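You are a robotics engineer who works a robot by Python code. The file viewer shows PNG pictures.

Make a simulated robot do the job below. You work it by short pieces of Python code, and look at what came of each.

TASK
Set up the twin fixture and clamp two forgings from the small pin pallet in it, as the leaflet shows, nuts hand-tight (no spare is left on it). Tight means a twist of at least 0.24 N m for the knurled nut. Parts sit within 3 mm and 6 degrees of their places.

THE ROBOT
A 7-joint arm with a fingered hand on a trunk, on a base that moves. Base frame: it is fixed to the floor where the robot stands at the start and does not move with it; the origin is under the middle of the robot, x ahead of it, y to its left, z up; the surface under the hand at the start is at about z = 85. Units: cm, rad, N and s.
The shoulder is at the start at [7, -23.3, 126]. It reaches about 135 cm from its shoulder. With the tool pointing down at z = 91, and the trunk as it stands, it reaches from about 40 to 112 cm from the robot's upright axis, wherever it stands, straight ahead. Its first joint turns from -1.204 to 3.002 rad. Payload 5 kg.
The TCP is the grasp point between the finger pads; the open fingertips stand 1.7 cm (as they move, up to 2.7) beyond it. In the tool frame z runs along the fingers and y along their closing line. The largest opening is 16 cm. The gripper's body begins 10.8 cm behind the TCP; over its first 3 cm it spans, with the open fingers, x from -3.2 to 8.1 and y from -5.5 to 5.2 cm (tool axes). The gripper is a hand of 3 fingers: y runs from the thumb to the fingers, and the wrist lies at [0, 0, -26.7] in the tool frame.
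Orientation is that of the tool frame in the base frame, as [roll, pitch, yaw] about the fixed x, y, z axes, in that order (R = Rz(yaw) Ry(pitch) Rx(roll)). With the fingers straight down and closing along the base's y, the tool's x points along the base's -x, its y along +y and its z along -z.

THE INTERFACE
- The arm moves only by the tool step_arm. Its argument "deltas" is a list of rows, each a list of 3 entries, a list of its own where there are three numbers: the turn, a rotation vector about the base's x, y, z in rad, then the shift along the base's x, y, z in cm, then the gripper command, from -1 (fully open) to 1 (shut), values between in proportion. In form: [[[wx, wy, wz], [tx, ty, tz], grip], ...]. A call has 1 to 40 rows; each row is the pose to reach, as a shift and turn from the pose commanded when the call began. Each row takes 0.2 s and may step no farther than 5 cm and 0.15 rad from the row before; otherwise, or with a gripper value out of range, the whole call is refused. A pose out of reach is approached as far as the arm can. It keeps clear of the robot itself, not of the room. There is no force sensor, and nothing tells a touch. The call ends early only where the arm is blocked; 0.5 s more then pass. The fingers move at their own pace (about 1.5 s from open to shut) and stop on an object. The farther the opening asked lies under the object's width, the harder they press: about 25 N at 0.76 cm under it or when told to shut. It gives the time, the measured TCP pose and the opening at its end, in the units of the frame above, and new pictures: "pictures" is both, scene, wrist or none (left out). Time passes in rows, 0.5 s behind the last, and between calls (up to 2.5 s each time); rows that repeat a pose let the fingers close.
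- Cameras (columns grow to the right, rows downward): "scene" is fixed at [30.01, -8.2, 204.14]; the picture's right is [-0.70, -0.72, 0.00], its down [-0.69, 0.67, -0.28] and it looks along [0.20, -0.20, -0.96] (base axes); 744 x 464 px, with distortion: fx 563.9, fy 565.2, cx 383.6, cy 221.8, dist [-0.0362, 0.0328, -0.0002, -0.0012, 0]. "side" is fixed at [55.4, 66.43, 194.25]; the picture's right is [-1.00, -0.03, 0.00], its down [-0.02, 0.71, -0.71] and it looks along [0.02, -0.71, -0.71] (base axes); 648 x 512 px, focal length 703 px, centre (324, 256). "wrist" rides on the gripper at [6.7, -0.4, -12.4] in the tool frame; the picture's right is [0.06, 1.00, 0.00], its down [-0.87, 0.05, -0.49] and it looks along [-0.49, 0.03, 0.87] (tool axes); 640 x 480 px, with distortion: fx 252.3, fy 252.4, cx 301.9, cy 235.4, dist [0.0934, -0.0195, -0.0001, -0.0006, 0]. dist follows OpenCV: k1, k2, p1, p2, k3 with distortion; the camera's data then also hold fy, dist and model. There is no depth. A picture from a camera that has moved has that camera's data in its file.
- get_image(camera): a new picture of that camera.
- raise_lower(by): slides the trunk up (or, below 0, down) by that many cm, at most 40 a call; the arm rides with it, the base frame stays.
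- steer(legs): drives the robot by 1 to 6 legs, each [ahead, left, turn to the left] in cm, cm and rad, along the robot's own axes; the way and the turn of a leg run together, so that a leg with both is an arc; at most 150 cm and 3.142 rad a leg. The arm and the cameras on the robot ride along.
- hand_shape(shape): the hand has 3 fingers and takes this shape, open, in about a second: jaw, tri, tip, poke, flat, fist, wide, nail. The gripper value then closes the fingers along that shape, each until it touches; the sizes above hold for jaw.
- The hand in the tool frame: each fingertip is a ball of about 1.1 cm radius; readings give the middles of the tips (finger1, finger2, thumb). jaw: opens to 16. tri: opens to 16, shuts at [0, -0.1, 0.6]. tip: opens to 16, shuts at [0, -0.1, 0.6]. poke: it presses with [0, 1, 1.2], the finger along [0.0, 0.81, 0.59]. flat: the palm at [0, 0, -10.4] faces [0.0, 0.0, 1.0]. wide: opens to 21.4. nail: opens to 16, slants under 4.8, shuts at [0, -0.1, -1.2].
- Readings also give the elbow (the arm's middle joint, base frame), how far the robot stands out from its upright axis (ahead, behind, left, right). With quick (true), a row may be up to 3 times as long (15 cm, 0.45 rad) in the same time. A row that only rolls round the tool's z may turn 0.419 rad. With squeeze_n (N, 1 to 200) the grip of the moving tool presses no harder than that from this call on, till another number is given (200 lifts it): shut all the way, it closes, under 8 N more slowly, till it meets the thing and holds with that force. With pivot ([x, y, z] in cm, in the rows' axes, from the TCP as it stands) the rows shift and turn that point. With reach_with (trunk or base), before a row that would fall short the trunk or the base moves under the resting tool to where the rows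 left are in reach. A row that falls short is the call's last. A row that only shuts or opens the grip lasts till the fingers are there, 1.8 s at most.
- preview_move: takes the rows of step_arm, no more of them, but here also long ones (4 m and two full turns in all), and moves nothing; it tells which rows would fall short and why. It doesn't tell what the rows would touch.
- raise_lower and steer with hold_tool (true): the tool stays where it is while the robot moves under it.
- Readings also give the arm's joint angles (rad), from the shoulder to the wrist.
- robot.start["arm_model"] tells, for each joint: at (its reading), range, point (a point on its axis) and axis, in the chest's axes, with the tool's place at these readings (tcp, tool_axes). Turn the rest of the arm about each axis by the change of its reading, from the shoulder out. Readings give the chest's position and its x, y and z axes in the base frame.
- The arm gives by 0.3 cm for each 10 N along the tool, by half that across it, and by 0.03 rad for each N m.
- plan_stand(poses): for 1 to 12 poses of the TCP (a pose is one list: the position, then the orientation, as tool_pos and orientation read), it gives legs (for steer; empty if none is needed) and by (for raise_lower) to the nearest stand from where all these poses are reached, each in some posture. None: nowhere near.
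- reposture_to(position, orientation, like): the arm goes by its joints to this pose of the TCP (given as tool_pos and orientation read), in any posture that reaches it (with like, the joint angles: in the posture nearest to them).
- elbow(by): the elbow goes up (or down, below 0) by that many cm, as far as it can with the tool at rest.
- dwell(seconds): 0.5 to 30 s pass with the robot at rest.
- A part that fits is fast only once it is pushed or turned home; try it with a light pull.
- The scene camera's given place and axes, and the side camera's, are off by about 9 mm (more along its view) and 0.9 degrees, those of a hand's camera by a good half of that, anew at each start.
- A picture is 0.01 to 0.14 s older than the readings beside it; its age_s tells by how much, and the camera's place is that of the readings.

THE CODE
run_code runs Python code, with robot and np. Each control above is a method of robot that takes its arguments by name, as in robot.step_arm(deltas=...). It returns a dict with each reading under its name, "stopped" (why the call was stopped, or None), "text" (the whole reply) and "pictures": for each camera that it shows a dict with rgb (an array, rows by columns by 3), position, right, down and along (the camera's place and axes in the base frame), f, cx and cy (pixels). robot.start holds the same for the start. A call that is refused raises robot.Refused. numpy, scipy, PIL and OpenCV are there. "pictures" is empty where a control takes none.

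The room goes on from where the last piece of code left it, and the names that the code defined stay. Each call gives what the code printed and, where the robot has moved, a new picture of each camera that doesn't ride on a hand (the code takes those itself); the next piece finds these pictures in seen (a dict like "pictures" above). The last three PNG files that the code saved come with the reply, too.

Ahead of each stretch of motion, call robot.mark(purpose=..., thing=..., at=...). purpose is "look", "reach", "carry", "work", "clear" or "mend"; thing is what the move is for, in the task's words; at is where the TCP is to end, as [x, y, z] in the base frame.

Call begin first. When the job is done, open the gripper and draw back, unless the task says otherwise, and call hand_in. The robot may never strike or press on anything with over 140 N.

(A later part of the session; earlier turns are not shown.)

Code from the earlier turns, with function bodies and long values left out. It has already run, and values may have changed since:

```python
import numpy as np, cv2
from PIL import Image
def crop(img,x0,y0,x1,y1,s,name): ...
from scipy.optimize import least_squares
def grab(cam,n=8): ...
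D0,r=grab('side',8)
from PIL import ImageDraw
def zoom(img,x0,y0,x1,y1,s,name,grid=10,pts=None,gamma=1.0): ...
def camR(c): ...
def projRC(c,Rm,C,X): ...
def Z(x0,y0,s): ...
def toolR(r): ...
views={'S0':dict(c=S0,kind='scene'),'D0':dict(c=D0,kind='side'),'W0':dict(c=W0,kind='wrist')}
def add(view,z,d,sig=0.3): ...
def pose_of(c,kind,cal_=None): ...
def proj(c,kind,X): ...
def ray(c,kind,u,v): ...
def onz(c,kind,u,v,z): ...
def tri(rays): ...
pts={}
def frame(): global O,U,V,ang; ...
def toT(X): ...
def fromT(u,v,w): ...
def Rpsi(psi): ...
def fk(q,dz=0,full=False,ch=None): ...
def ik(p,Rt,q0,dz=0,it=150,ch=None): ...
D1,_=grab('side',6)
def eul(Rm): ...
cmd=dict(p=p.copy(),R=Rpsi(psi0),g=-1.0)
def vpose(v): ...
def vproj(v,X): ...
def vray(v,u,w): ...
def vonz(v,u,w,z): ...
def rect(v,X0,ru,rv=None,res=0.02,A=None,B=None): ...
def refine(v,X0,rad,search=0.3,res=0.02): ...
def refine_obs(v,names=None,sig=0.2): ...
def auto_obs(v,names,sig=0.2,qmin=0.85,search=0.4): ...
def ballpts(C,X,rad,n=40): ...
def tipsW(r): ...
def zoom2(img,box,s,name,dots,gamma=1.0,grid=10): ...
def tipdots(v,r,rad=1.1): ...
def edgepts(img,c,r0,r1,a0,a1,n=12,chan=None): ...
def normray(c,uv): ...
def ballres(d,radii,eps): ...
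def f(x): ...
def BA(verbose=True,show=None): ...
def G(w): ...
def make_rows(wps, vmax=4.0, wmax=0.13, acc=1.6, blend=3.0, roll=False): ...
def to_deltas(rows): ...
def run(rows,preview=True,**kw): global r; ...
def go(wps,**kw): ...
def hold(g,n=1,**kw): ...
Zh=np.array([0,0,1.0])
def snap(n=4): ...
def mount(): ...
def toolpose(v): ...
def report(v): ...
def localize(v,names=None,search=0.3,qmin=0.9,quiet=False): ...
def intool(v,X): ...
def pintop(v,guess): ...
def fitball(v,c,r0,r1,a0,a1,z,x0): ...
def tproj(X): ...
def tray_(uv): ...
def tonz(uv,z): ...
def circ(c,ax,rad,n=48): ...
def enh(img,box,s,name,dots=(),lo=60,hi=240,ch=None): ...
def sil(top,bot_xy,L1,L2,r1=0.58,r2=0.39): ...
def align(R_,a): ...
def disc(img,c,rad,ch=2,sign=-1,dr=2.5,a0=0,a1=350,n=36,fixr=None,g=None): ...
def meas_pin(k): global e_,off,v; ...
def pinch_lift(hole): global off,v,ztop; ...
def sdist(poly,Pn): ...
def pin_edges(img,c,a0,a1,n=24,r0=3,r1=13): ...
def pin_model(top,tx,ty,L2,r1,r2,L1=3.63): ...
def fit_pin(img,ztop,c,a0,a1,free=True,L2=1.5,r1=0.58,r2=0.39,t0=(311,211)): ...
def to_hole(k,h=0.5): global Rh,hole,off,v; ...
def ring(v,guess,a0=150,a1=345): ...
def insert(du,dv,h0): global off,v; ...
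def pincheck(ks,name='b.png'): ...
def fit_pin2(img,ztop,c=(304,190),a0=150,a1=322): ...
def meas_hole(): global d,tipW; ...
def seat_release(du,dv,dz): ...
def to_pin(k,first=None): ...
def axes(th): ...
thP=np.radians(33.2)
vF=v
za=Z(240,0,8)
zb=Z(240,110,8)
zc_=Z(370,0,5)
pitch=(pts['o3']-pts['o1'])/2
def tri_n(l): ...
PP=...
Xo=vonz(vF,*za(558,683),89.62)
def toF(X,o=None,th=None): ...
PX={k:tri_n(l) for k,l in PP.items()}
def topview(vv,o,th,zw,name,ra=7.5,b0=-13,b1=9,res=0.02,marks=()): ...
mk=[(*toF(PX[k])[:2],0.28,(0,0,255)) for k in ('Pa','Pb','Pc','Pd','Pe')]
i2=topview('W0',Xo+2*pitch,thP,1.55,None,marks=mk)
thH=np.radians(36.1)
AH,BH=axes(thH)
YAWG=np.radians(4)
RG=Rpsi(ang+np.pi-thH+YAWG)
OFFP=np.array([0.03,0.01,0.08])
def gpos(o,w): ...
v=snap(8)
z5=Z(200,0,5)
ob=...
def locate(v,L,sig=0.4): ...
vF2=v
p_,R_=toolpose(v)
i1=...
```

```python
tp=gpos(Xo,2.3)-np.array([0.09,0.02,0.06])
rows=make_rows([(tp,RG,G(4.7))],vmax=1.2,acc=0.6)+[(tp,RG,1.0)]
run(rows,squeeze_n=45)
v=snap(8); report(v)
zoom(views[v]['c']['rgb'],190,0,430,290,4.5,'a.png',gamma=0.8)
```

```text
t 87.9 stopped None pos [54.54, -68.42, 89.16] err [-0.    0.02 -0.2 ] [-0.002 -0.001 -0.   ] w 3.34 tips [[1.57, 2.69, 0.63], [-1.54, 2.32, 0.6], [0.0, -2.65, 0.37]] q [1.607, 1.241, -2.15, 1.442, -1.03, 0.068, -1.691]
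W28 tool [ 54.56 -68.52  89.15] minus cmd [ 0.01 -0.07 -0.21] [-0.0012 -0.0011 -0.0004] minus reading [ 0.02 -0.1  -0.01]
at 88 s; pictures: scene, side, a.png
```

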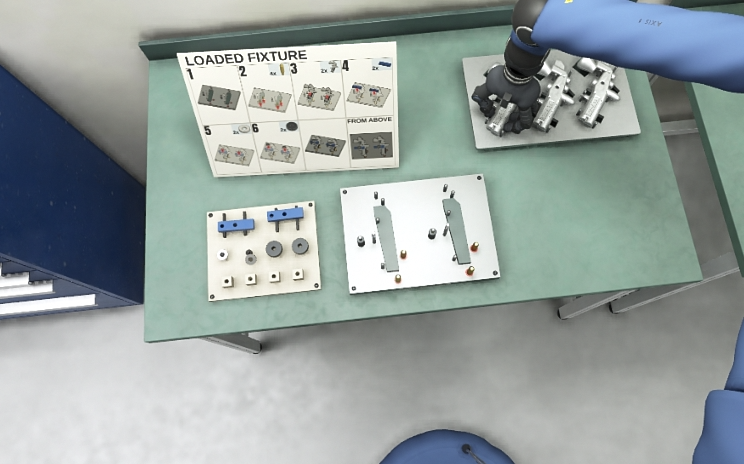

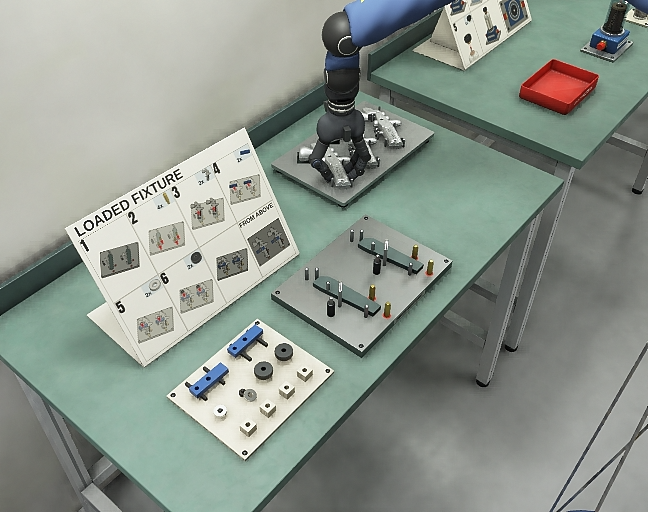

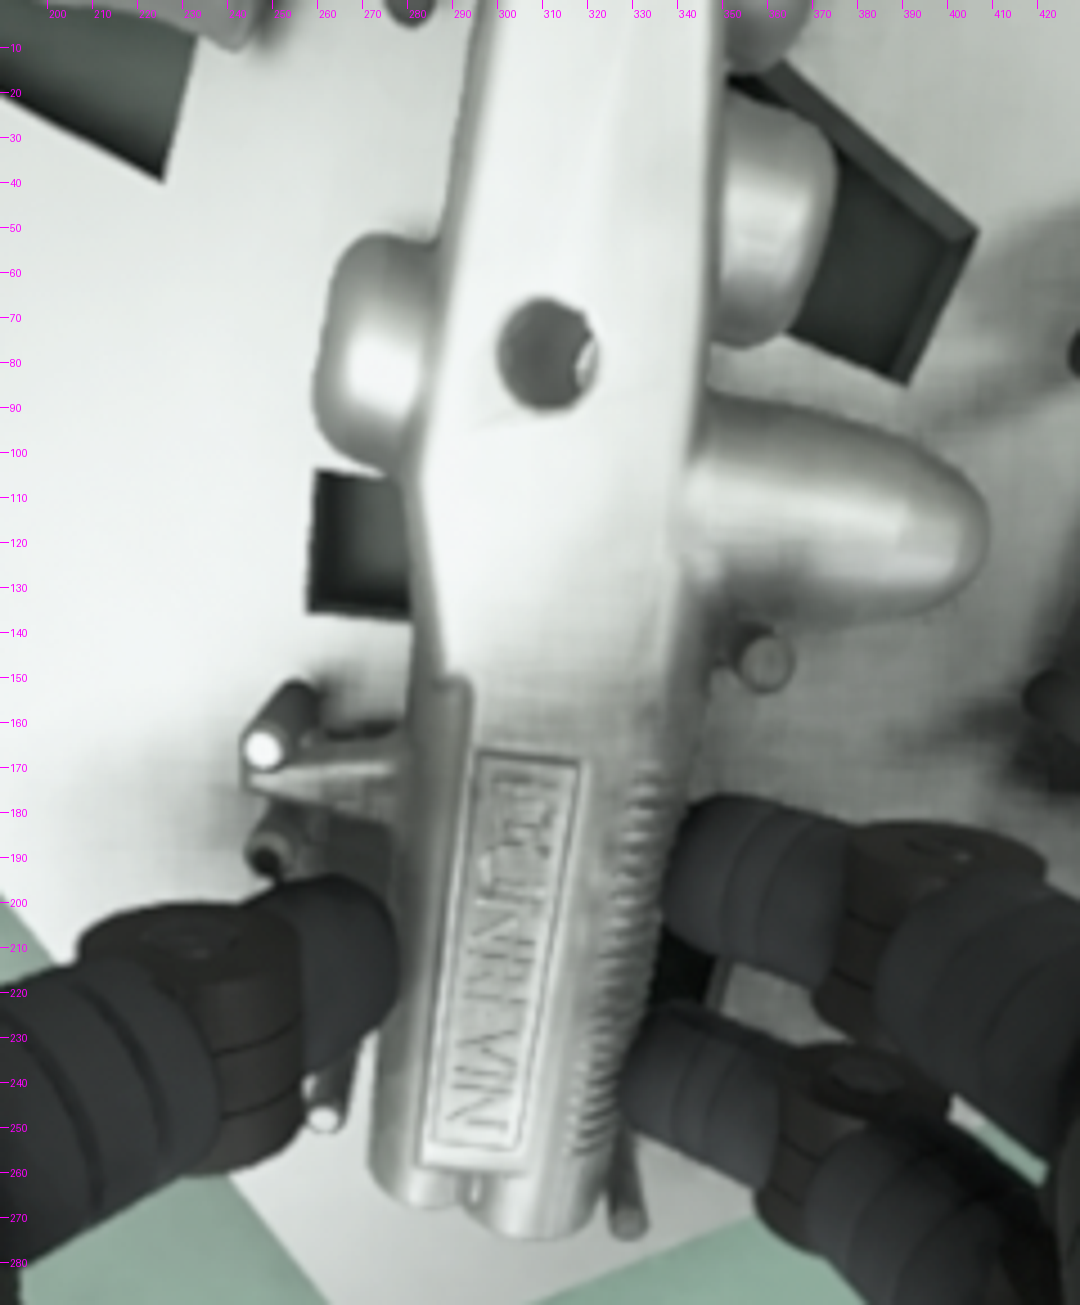

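```python
vG=v
robot.mark(purpose='carry',thing='forging',at=[float(a) for a in fromT(-6.3,-5.2,2.8)])
go([(cmd['p']+[0,0,5.5],RG,1.0)],vmax=1.2,acc=0.4)
v=snap(8); report(v)
zoom(views[v]['c']['rgb'],190,0,430,290,4.5,'a.png',gamma=0.8)
Dn,_=grab('side',8); views['Dx']=dict(c=Dn,kind='side'); zoom(Dn['rgb'],280,100,390,200,10,'b.png')
```

```text
t 90.0 stopped None pos [54.6, -68.39, 95.0] err [0.06 0.05 0.14] [ 0.    -0.001 -0.   ] w 0.0 tips [[1.49, 0.86, 0.58], [-1.48, 0.69, 0.62], [-0.05, -0.97, 0.54]] q [1.696, 1.278, -2.131, 1.485, -1.133, 0.065, -1.696]
W29 tool [ 54.66 -68.32  95.  ] minus cmd [0.12 0.12 0.13] [-0.0001 -0.0012 -0.0005] minus reading [ 0.06  0.07 -0.  ]
at 92 s; pictures: scene, side, a.png, b.png
```

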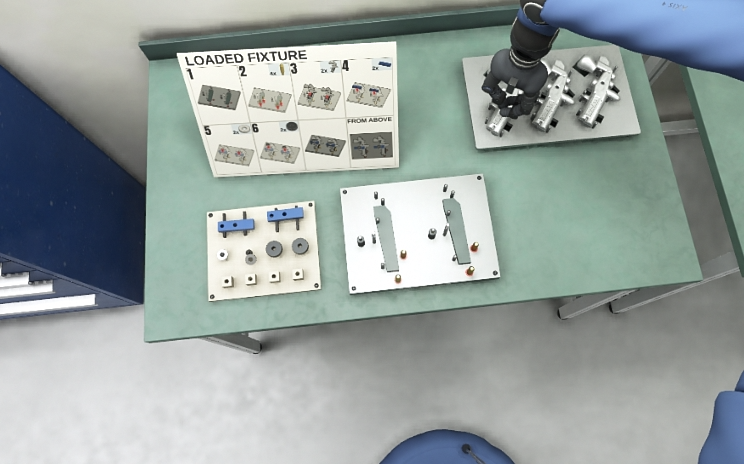

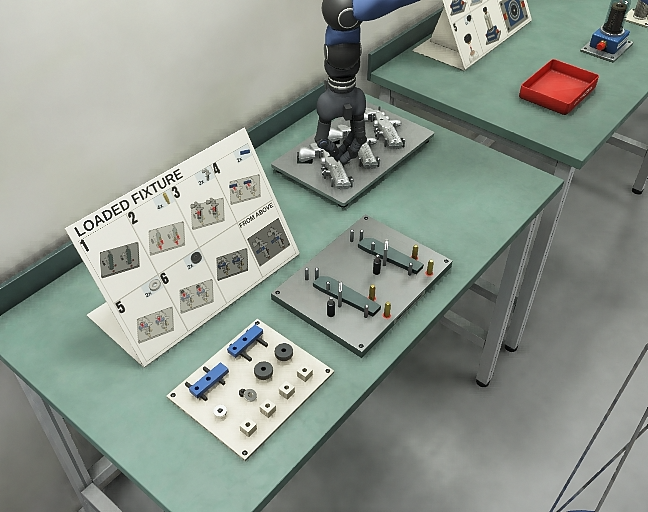

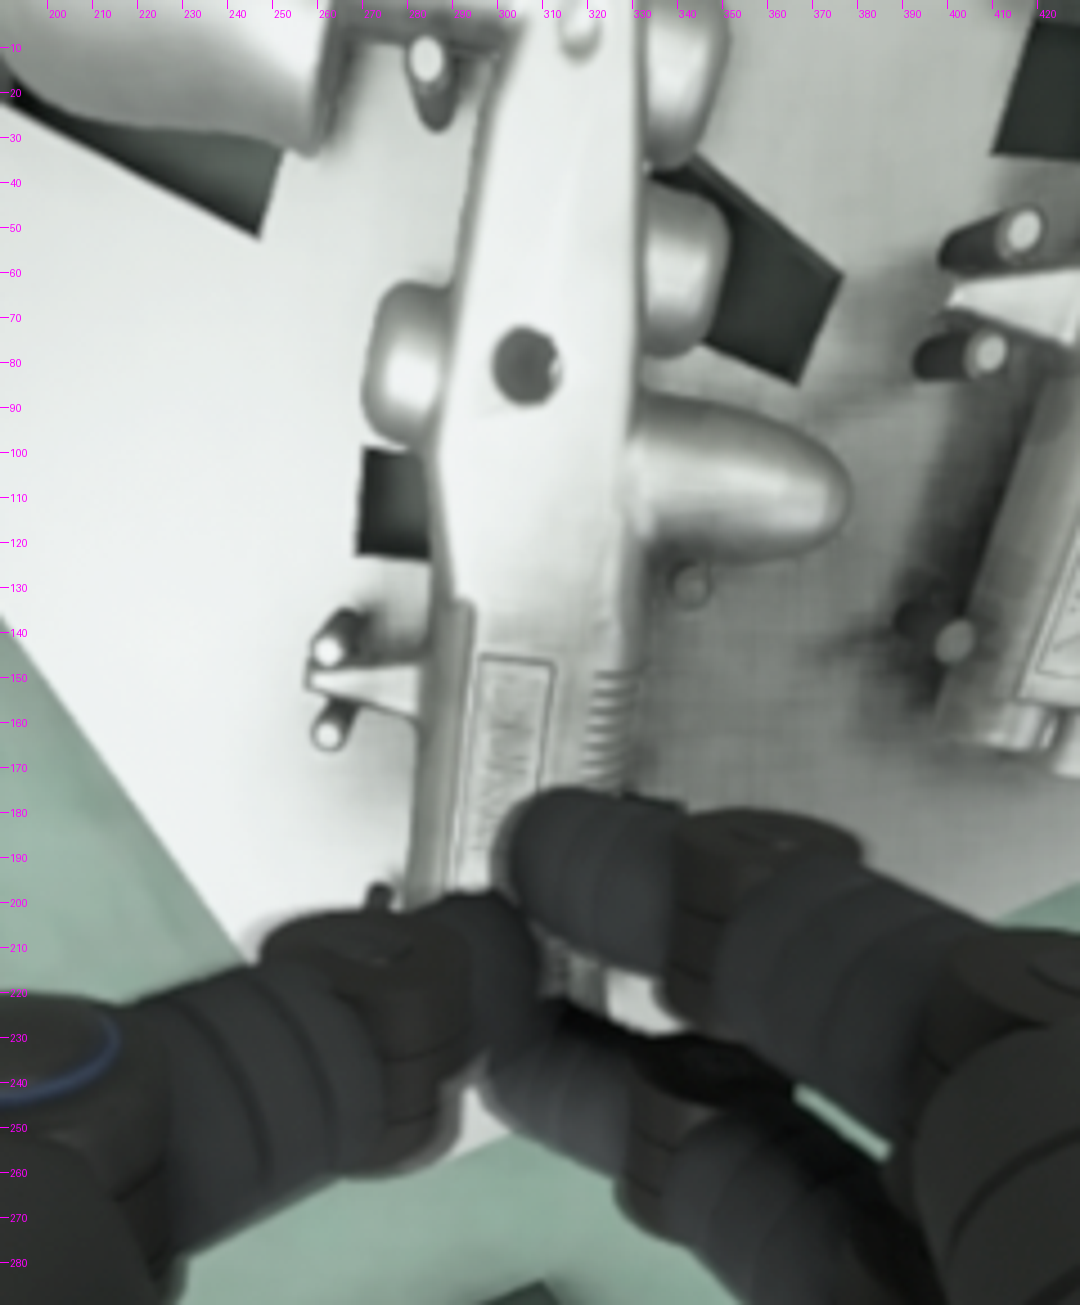

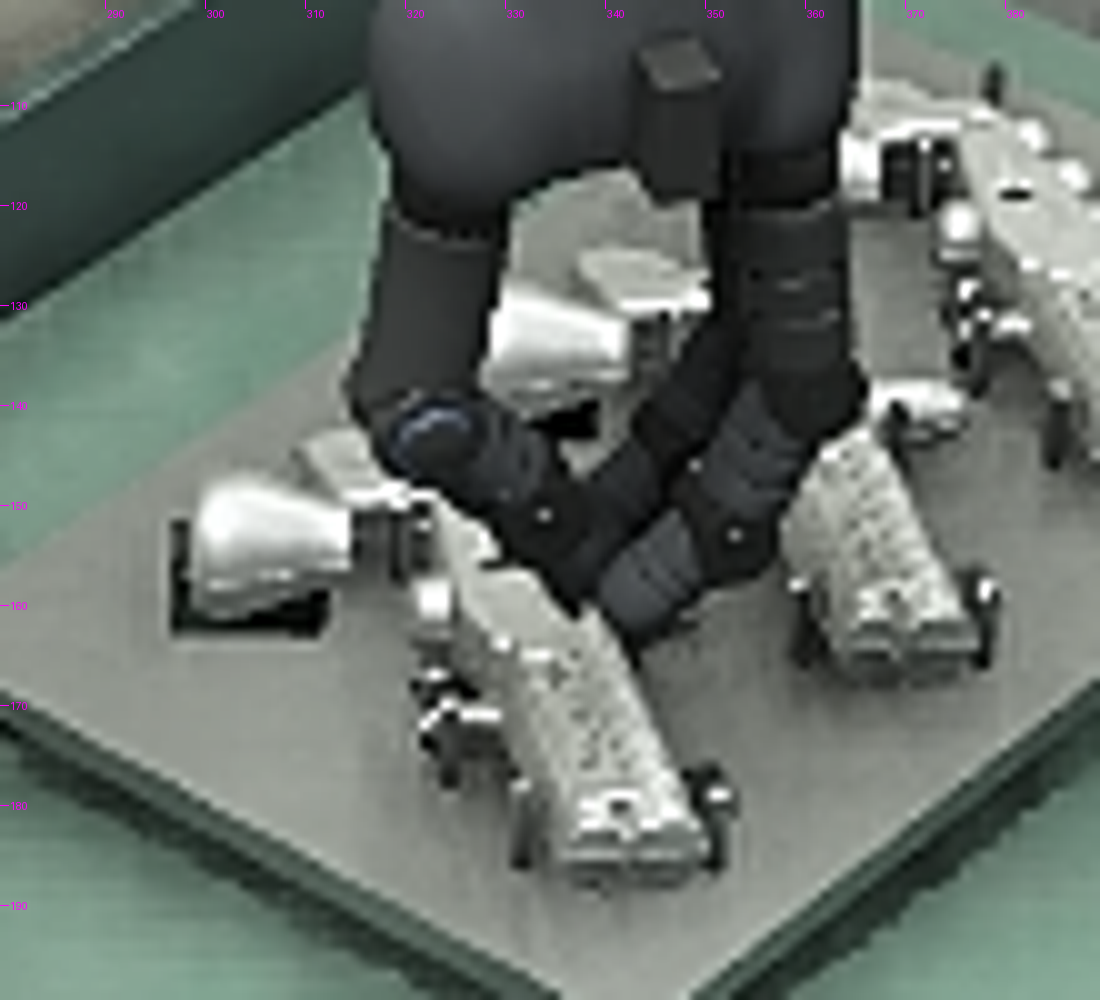

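```python
z45=Z(190,0,4.5)
ob28={'Pa':(263,749),'Pc':(324,1118),'Pd':(628,1224),'Pe':(768,660),'win1':(307,611)}
# more fixed features, taken from the previous two views
for k,a,b in [('w4',za(143,499),z5(206,247)),('w5',za(1035,533),z5(956,292)),('w6',za(966,703),z5(892,434)),('w7',za(301,806),z5(341,510))]:
    PX[k]=(vonz(vF,*a,O[2]+0.45)+vonz(vF2,*b,O[2]+0.45))/2; print(k,(vonz(vF,*a,O[2]+0.45)-vonz(vF2,*b,O[2]+0.45)).round(2))
ob28.update(w4=(164,183),w5=(979,231),w6=(908,387),w7=(317,468))
locate(vG,[(PX[k],np.array(z45(*ob28[k]))) for k in ob28])
fo={'labTL':(479,752),'labTR':(583,763),'labBL':(432,1142),'labBR':(520,1150),'oval':(548,353)}
for k in fo: print(k,(np.array(z45(*fo[k]))-vproj(vG,PX[k])[0]).round(1))
ob29={'Pa':(328,651),'Pb':(328,735),'Pe':(692,585),'win1':(357,555),'w4':(260,240),'w5':(844,275),'w6':(798,386),'w7':(364,447)}
locate(v,[(PX[k],np.array(z45(*ob29[k]))) for k in ob29])
for k,uv in {'labTL':(481,656),'labTR':(553,663),'oval':(526,366)}.items(): print(k,(toF(vonz(v,*z45(*uv),PX[k][2]),th=thH)-toF(PX[k],th=thH)).round(2))
Dq=D1['rgb']; 
A_,B_=AH,BH
# end view of the tail of forging 1 from the side camera
c=Xo-10.8*BH+0.68*AH; c[2]=O[2]+1.5
Image.fromarray(np.hstack([rect('D1',c,3.5,2.5,res=0.01,A=AH,B=Zh),rect('W0',c+2*pitch,3.5,2.5,res=0.01,A=AH,B=Zh)])).save('a.png')
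zoom(views[vF]['c']['rgb'],480,0,640,110,8,'b.png',gamma=0.8)
```

```text
w4 [0.03 0.02 0.  ]
w5 [0.02 0.   0.  ]
w6 [0.02 0.01 0.  ]
w7 [0.02 0.01 0.  ]
res [ 0.2 -0.2 -0.5 -0.   0.1  0.2  0.2  1.2  0.7 -0.5 -0.2  0.   0.2  0.  -0.4 -0.2 -0.4  0. ] [ 0.     0.002 -0.001  0.045  0.095  0.209]
W28 tool [ 54.62 -68.4   89.36] minus cmd [ 0.08  0.04 -0.  ] [-0.0004 -0.0016 -0.0025] minus reading [0.08 0.02 0.2 ]
labTL [0.8 0.2]
labTR [1.8 0.3]
labBL [0.6 0.5]
labBR [1.7 0.4]
oval [ 1.4 -1.3]
res [ 0.  -0.1 -0.1 -0.2  0.5  0.6  0.1 -0.4 -0.1  0.2  0.1  0.1 -0.3  0.1 -0.1 -0.2] [-0.    -0.    -0.002 -0.067 -0.03  -0.01 ]
W29 tool [ 54.59 -68.36  94.98] minus cmd [0.05 0.09 0.12] [-0.0009 -0.0003 -0.0023] minus reading [-0.01  0.03 -0.02]
labTL [-0.02 -0.04  0.  ]
labTR [-0.04 -0.02  0.  ]
oval [-0.05 -0.01  0.  ]
at 92 s; pictures: a.png, b.png
```

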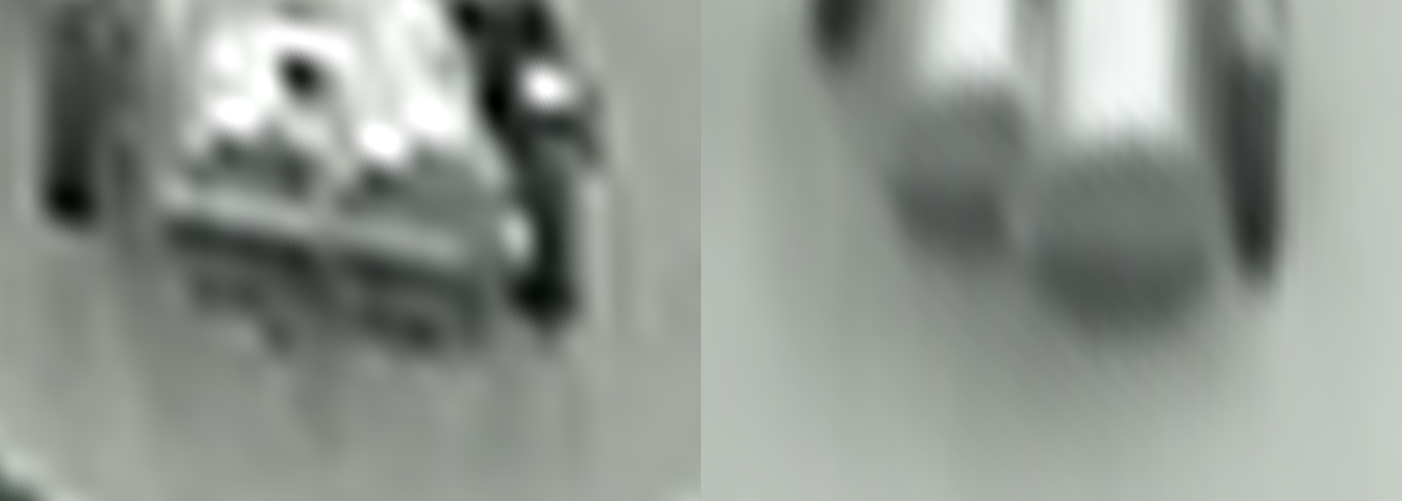

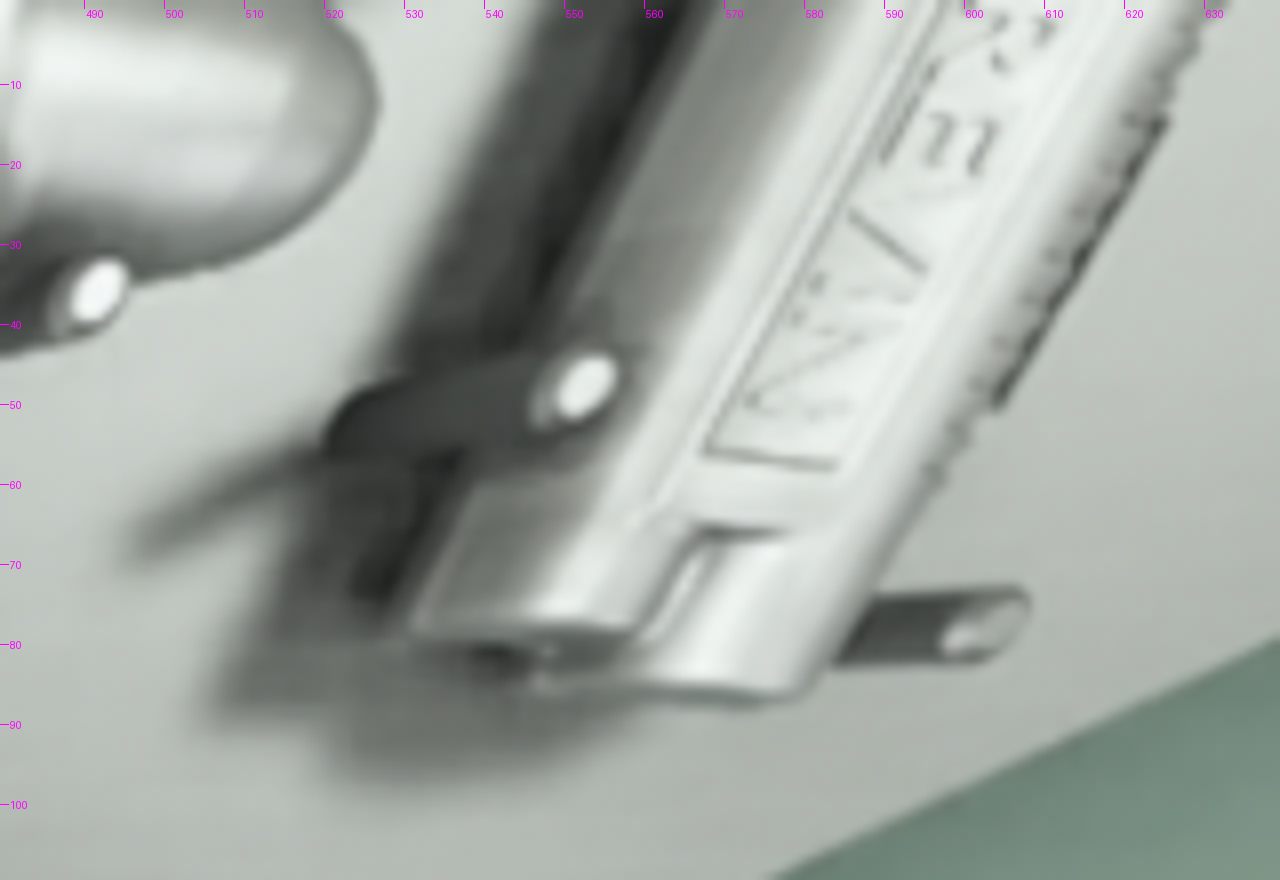

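```python
zoom(views['W26']['c']['rgb'],40,165,260,300,6,'a.png',gamma=0.45)
zoom(views['W26']['c']['rgb'],345,165,565,330,6,'b.png',gamma=0.45)
```

```text
at 92 s; pictures: a.png, b.png
```

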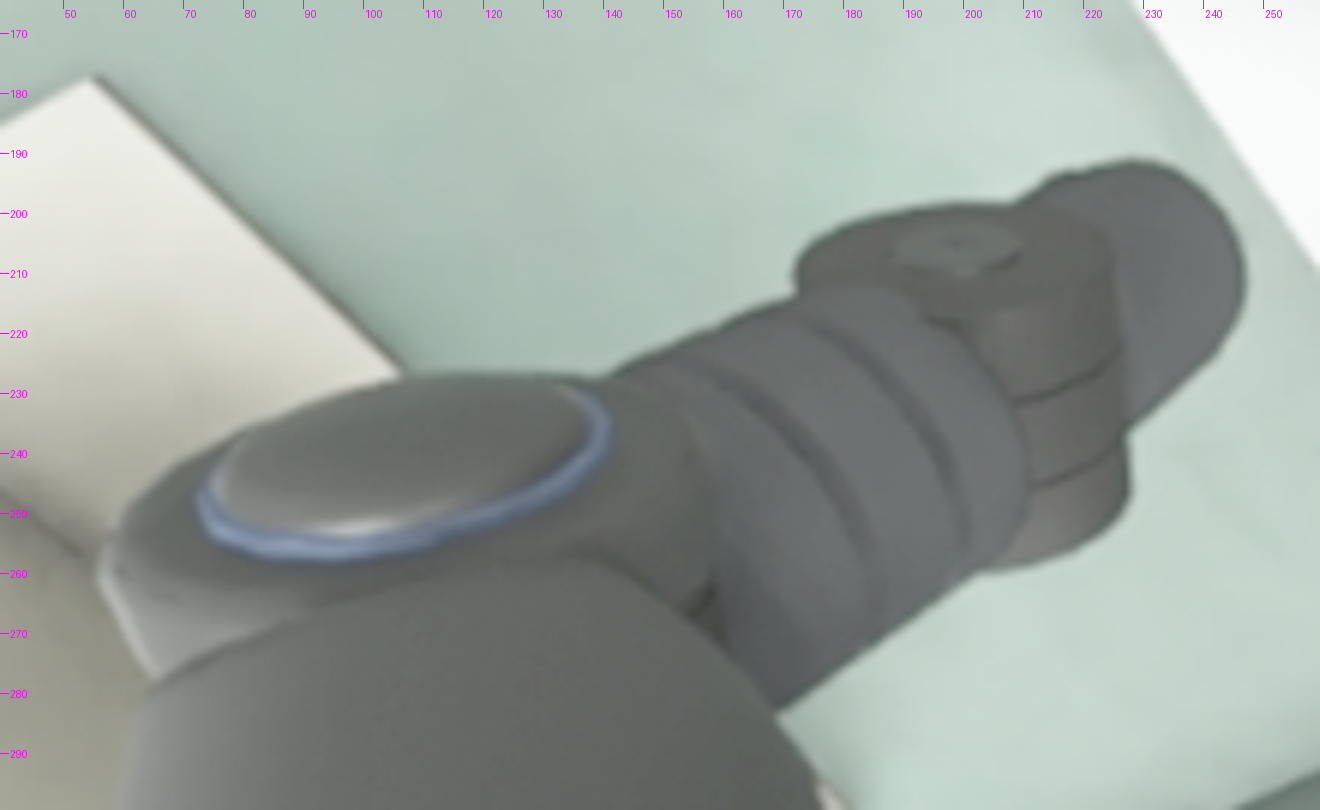

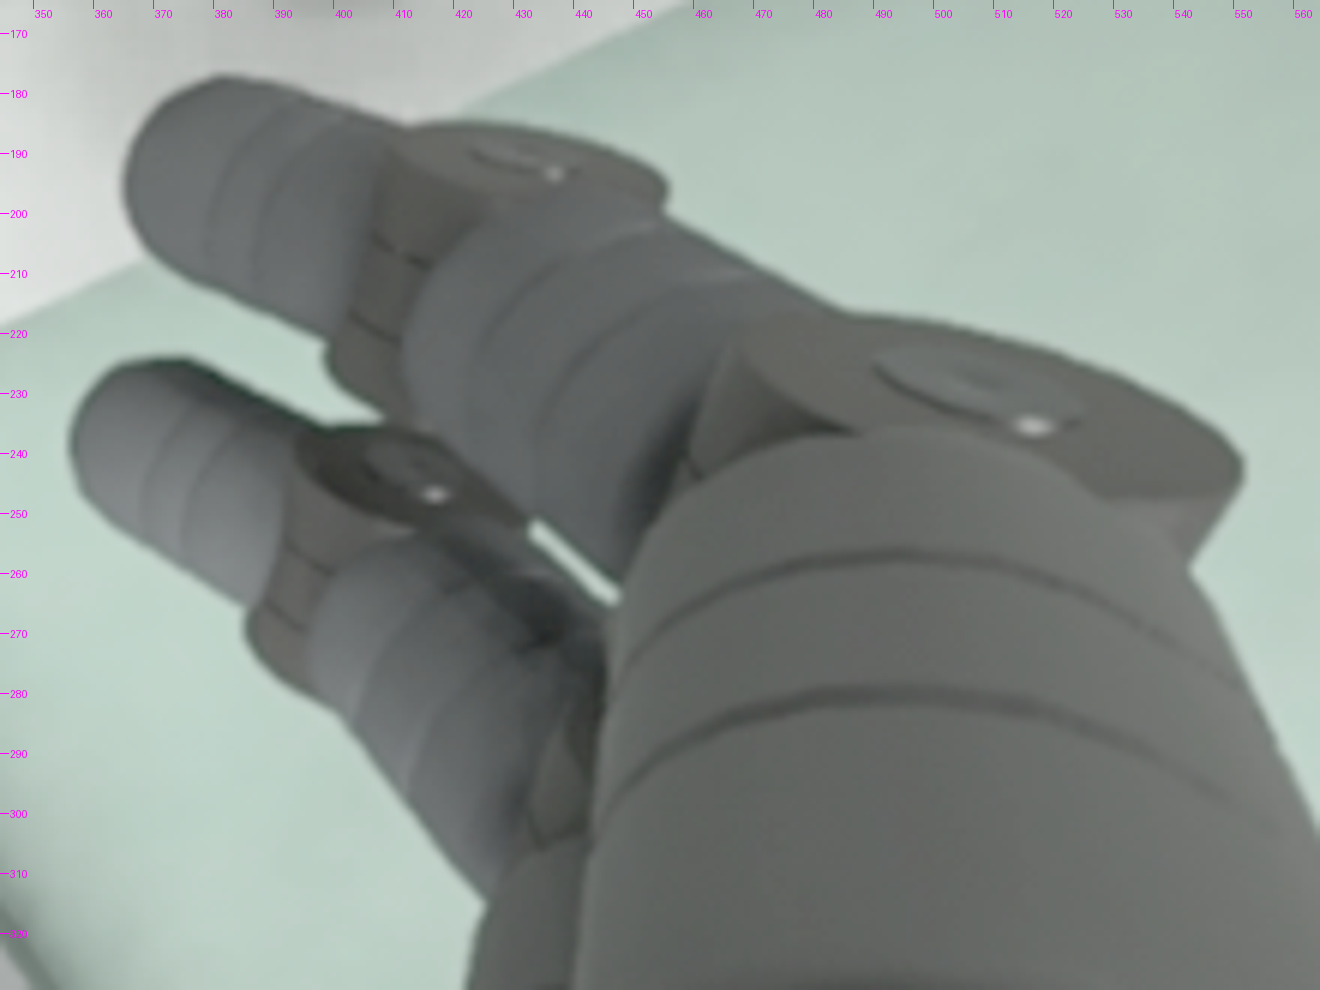

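```python
zt_=Z(40,165,6); zf_=Z(345,165,6)
C,w1=tray_(zf_(527,160)); _,w2=tray_(zf_(412,468))
K=tri([(C,w1[0]),(C+[3,0,0],w2[0])]); print('finger knuckle face',K)
def onx(uv,x): C,w=tray_(uv); return (C+w[0]*(x-C[0])/w[0,0]).round(2)
fx=K[0]
print('w6.9 f',onx(zf_(527,163),fx),onx(zf_(385,148),fx),onx(zf_(668,192),fx),'2nd',onx(zf_(980,388),fx+0.15),onx(zf_(1243,470),fx+0.15))
for tx in (1.25,1.35,1.45): print('w6.9 t',tx,onx(zt_(957,250),tx),onx(zt_(795,275),tx),onx(zt_(1113,250),tx),'far',onx(zt_(1130,485),-tx),'2nd',onx(zt_(400,478),tx+0.3))
print('w16 f',onx(Z(410,170,9)(742,236),fx),onx(Z(410,170,9)(1030,560),fx+0.15),'t',onx(Z(85,170,10)(410,315),1.35))
print('w3.3 f',onx(z45(945,858),fx),'t',onx(z45(192,938),1.35))
print('w4.9 t',onx(z5(85,1033),1.35))
print('w0 f',onx(Z(130,150,4)(972,143),fx),onx(Z(130,150,4)(1258,267),fx+.15),'t',onx(Z(130,150,4)(518,236),1.35),onx(Z(130,150,4)(188,340),1.6))
# heel post heights
hb=pts['heelB']; d=np.vstack([vproj('D0',circ(np.r_[hb[:2],O[2]+h],Zh,0.72,14)) for h in (0,3.2)]+[vproj('D0',np.r_[pts['studB'][:2],O[2]+h]) for h in (0,4,4.5,5,5.5,6,6.5,7)])
zoom2(D0['rgb'],(365,232,400,280),22,'a.png',d,gamma=0.6)
d=np.vstack([vproj('W9',circ(np.r_[hb[:2],O[2]+h],Zh,rr,20)) for h,rr in ((0,0.72),(3.2,0.72),(4.6,0.3))])
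zoom2(views['W9']['c']['rgb'],(215,30,285,95),14,'b.png',d,gamma=0.6)
```

```text
finger knuckle face [ 2.53274467  6.13845795 -1.39675082]
w6.9 f [ 2.53  6.13 -1.49] [ 2.53  5.06 -1.28] [ 2.53  6.97 -2.04] 2nd [ 2.68  6.78 -5.6 ] [ 2.68  7.51 -6.42]
w6.9 t 1.25 [ 1.25 -5.26 -1.99] [ 1.25 -6.23 -2.65] [ 1.25 -4.07 -1.79] far [-1.25 -4.2  -1.49] 2nd [ 1.55 -6.71 -6.15]
w6.9 t 1.35 [ 1.35 -5.17 -2.21] [ 1.35 -6.12 -2.85] [ 1.35 -4.   -2.01] far [-1.35 -4.25 -1.34] 2nd [ 1.65 -6.59 -6.3 ]
w6.9 t 1.45 [ 1.45 -5.08 -2.43] [ 1.45 -6.01 -3.06] [ 1.45 -3.94 -2.23] far [-1.45 -4.3  -1.18] 2nd [ 1.75 -6.47 -6.45]
w16 f [ 2.53  8.83 -1.69] [ 2.68  7.2  -5.73] t [ 1.35 -8.45 -2.18]
w3.3 f [ 2.53  4.53 -1.51] t [ 1.35 -3.62 -2.17]
w4.9 t [ 1.35 -4.39 -2.07]
w0 f [ 2.53  3.34 -0.95] [ 2.68  5.05 -4.77] t [ 1.35 -2.35 -2.03] [ 1.6  -4.84 -5.38]
at 92 s; pictures: a.png, b.png
```

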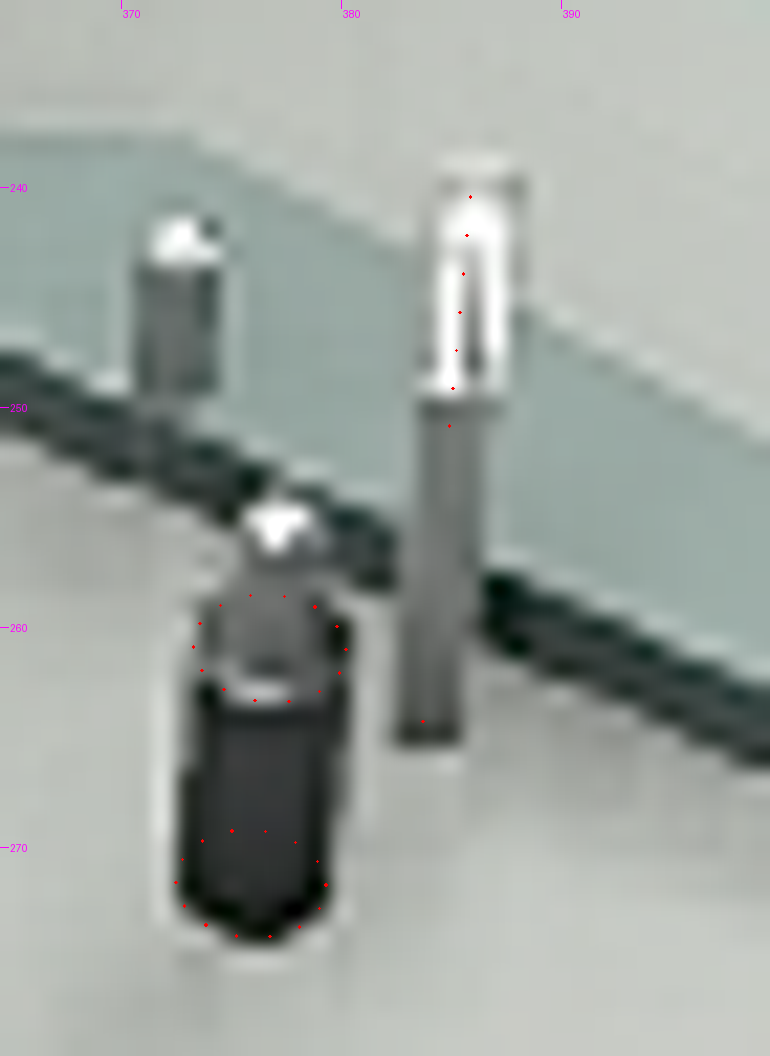

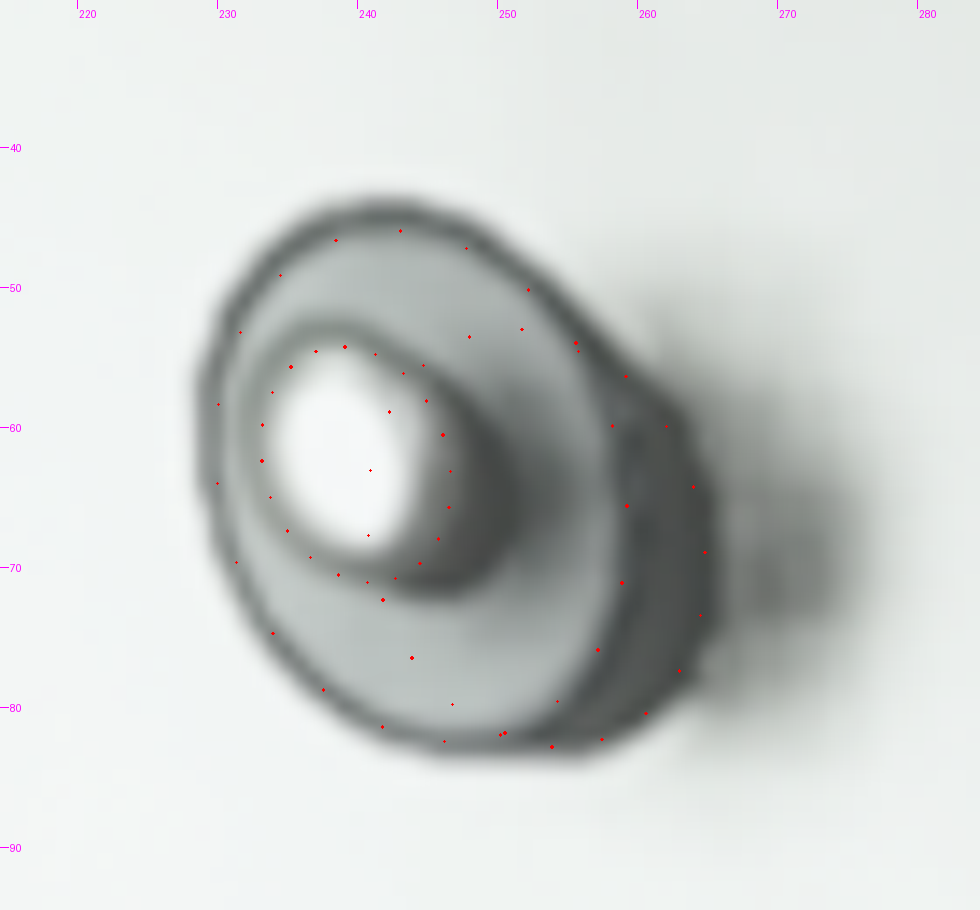

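```python
ALP=np.radians(-13.5); dH=np.array([np.cos(ALP),np.sin(ALP)]); TH=np.array([-3.47,-0.37]); GC=TH+4.89*dH; print(GC)
def Hpt(o,a,b,w,th=None):
    A_,B_=axes(thH if th is None else th); p=o+a*A_+b*B_; p[2]=O[2]+w; return p
RG=Rpsi(ang+np.pi-thH+ALP)
X3=Xo+2*pitch
robot.mark(purpose='mend',thing='forging',at=[float(a) for a in Hpt(X3,*GC,2.15)])
tp=Hpt(X3,*GC,5.8)-np.array([0.06,0.04,0.06])
go([(np.r_[(cmd['p'][:2]*0.3+tp[:2]*0.7),O[2]+8.0],RG,G(8.3)),(tp,RG,G(8.3))],vmax=4,acc=1.3)
v=snap(8); report(v)
zoom(views[v]['c']['rgb'],150,0,470,330,4,'a.png',gamma=0.8)
```

```text
[ 1.28488891 -1.51154783]
t 94.5 stopped None pos [41.96, -90.18, 92.89] err [-0.03 -0.04  0.03] [ 0.    -0.001  0.003] w 8.17 tips [[1.49, 5.08, 0.59], [-1.53, 5.12, 0.66], [-0.01, -5.22, 0.5]] q [1.588, 1.445, -2.077, 1.189, -1.107, 0.171, -1.822]
W30 tool [ 41.94 -90.24  92.92] minus cmd [-0.04 -0.1   0.05] [-0.0002 -0.0016  0.0028] minus reading [-0.02 -0.06  0.03]
at 95 s; pictures: scene, side, a.png
```

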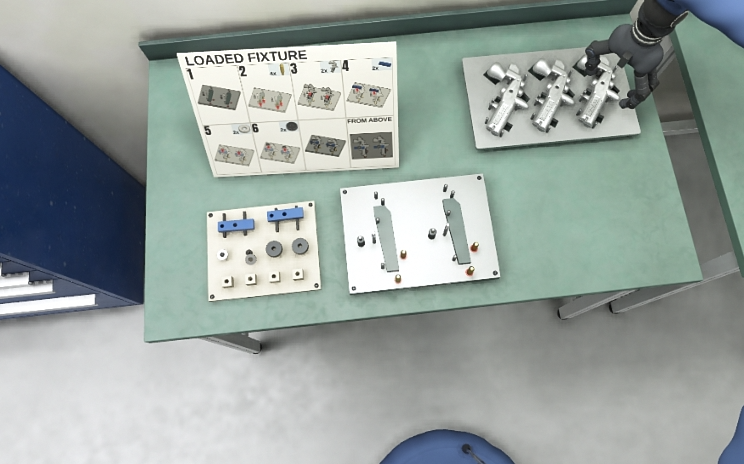

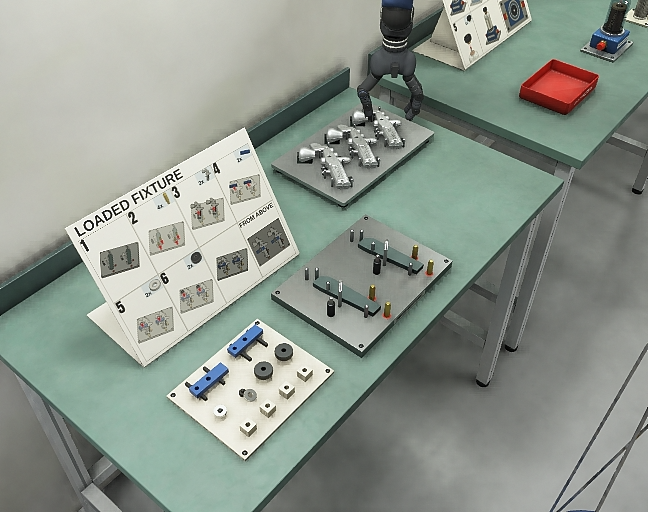

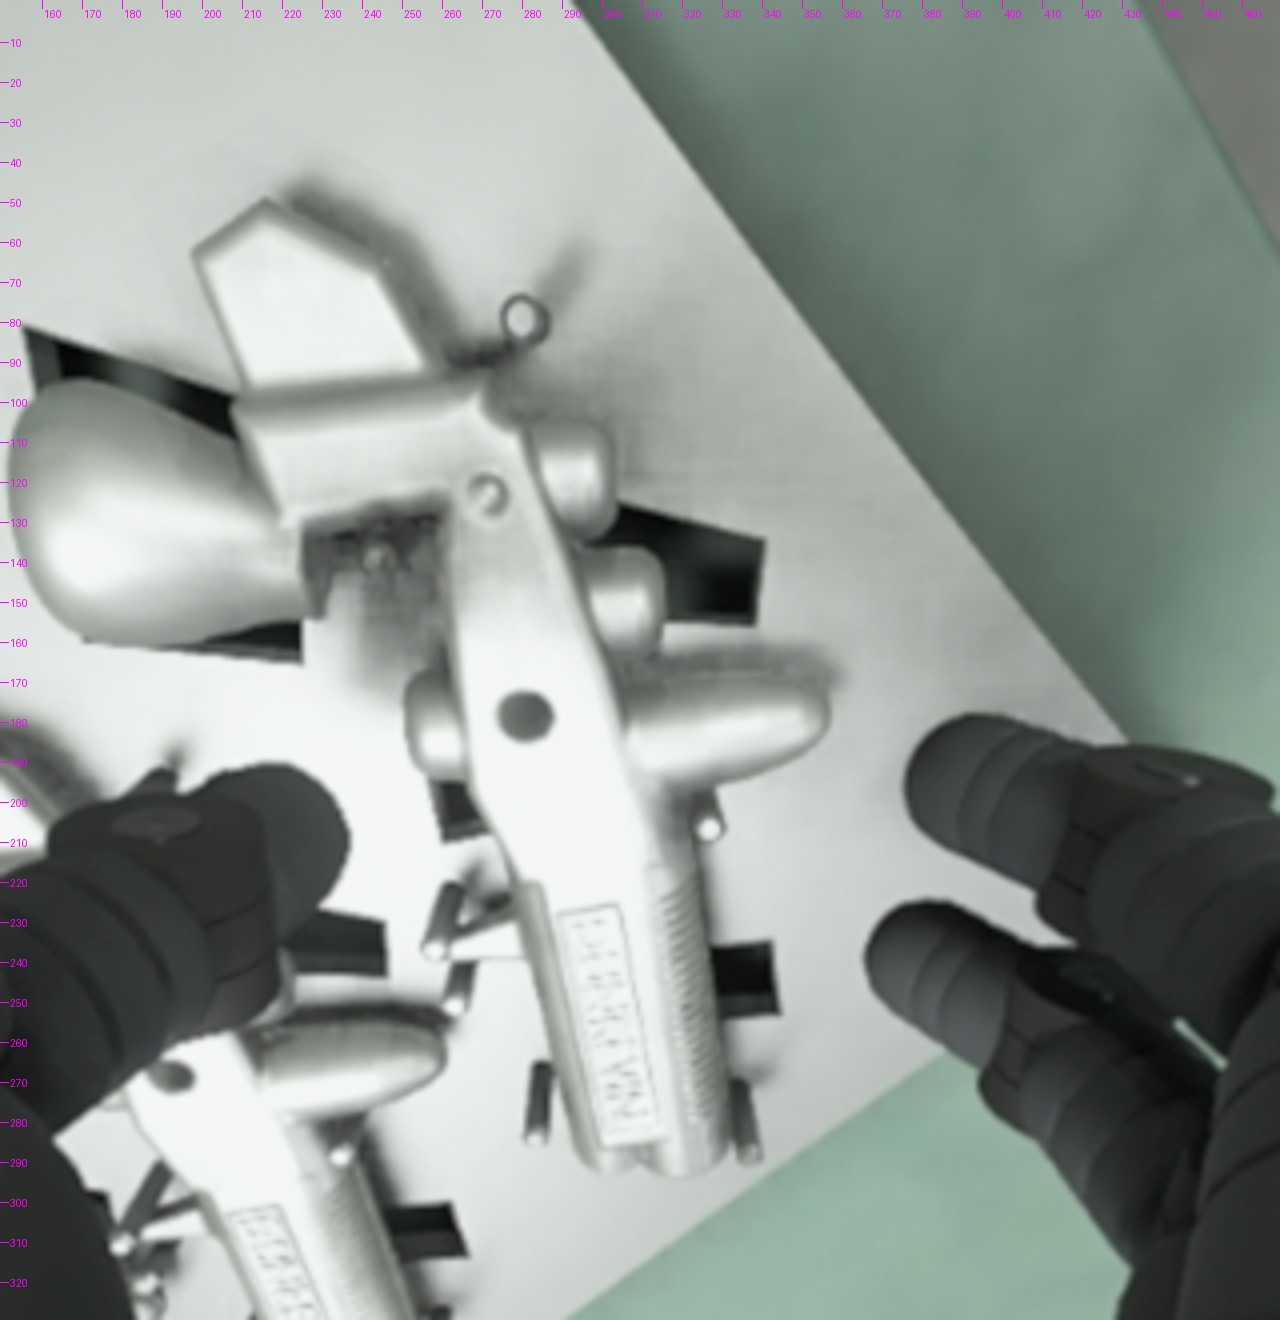

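```python
vF3=v
zoom(views[v]['c']['rgb'],145,40,365,200,6,'a.png',gamma=0.9)
zoom(views[v]['c']['rgb'],165,170,365,335,7,'b.png',gamma=1.3)
```

```text
at 95 s; pictures: a.png, b.png
```

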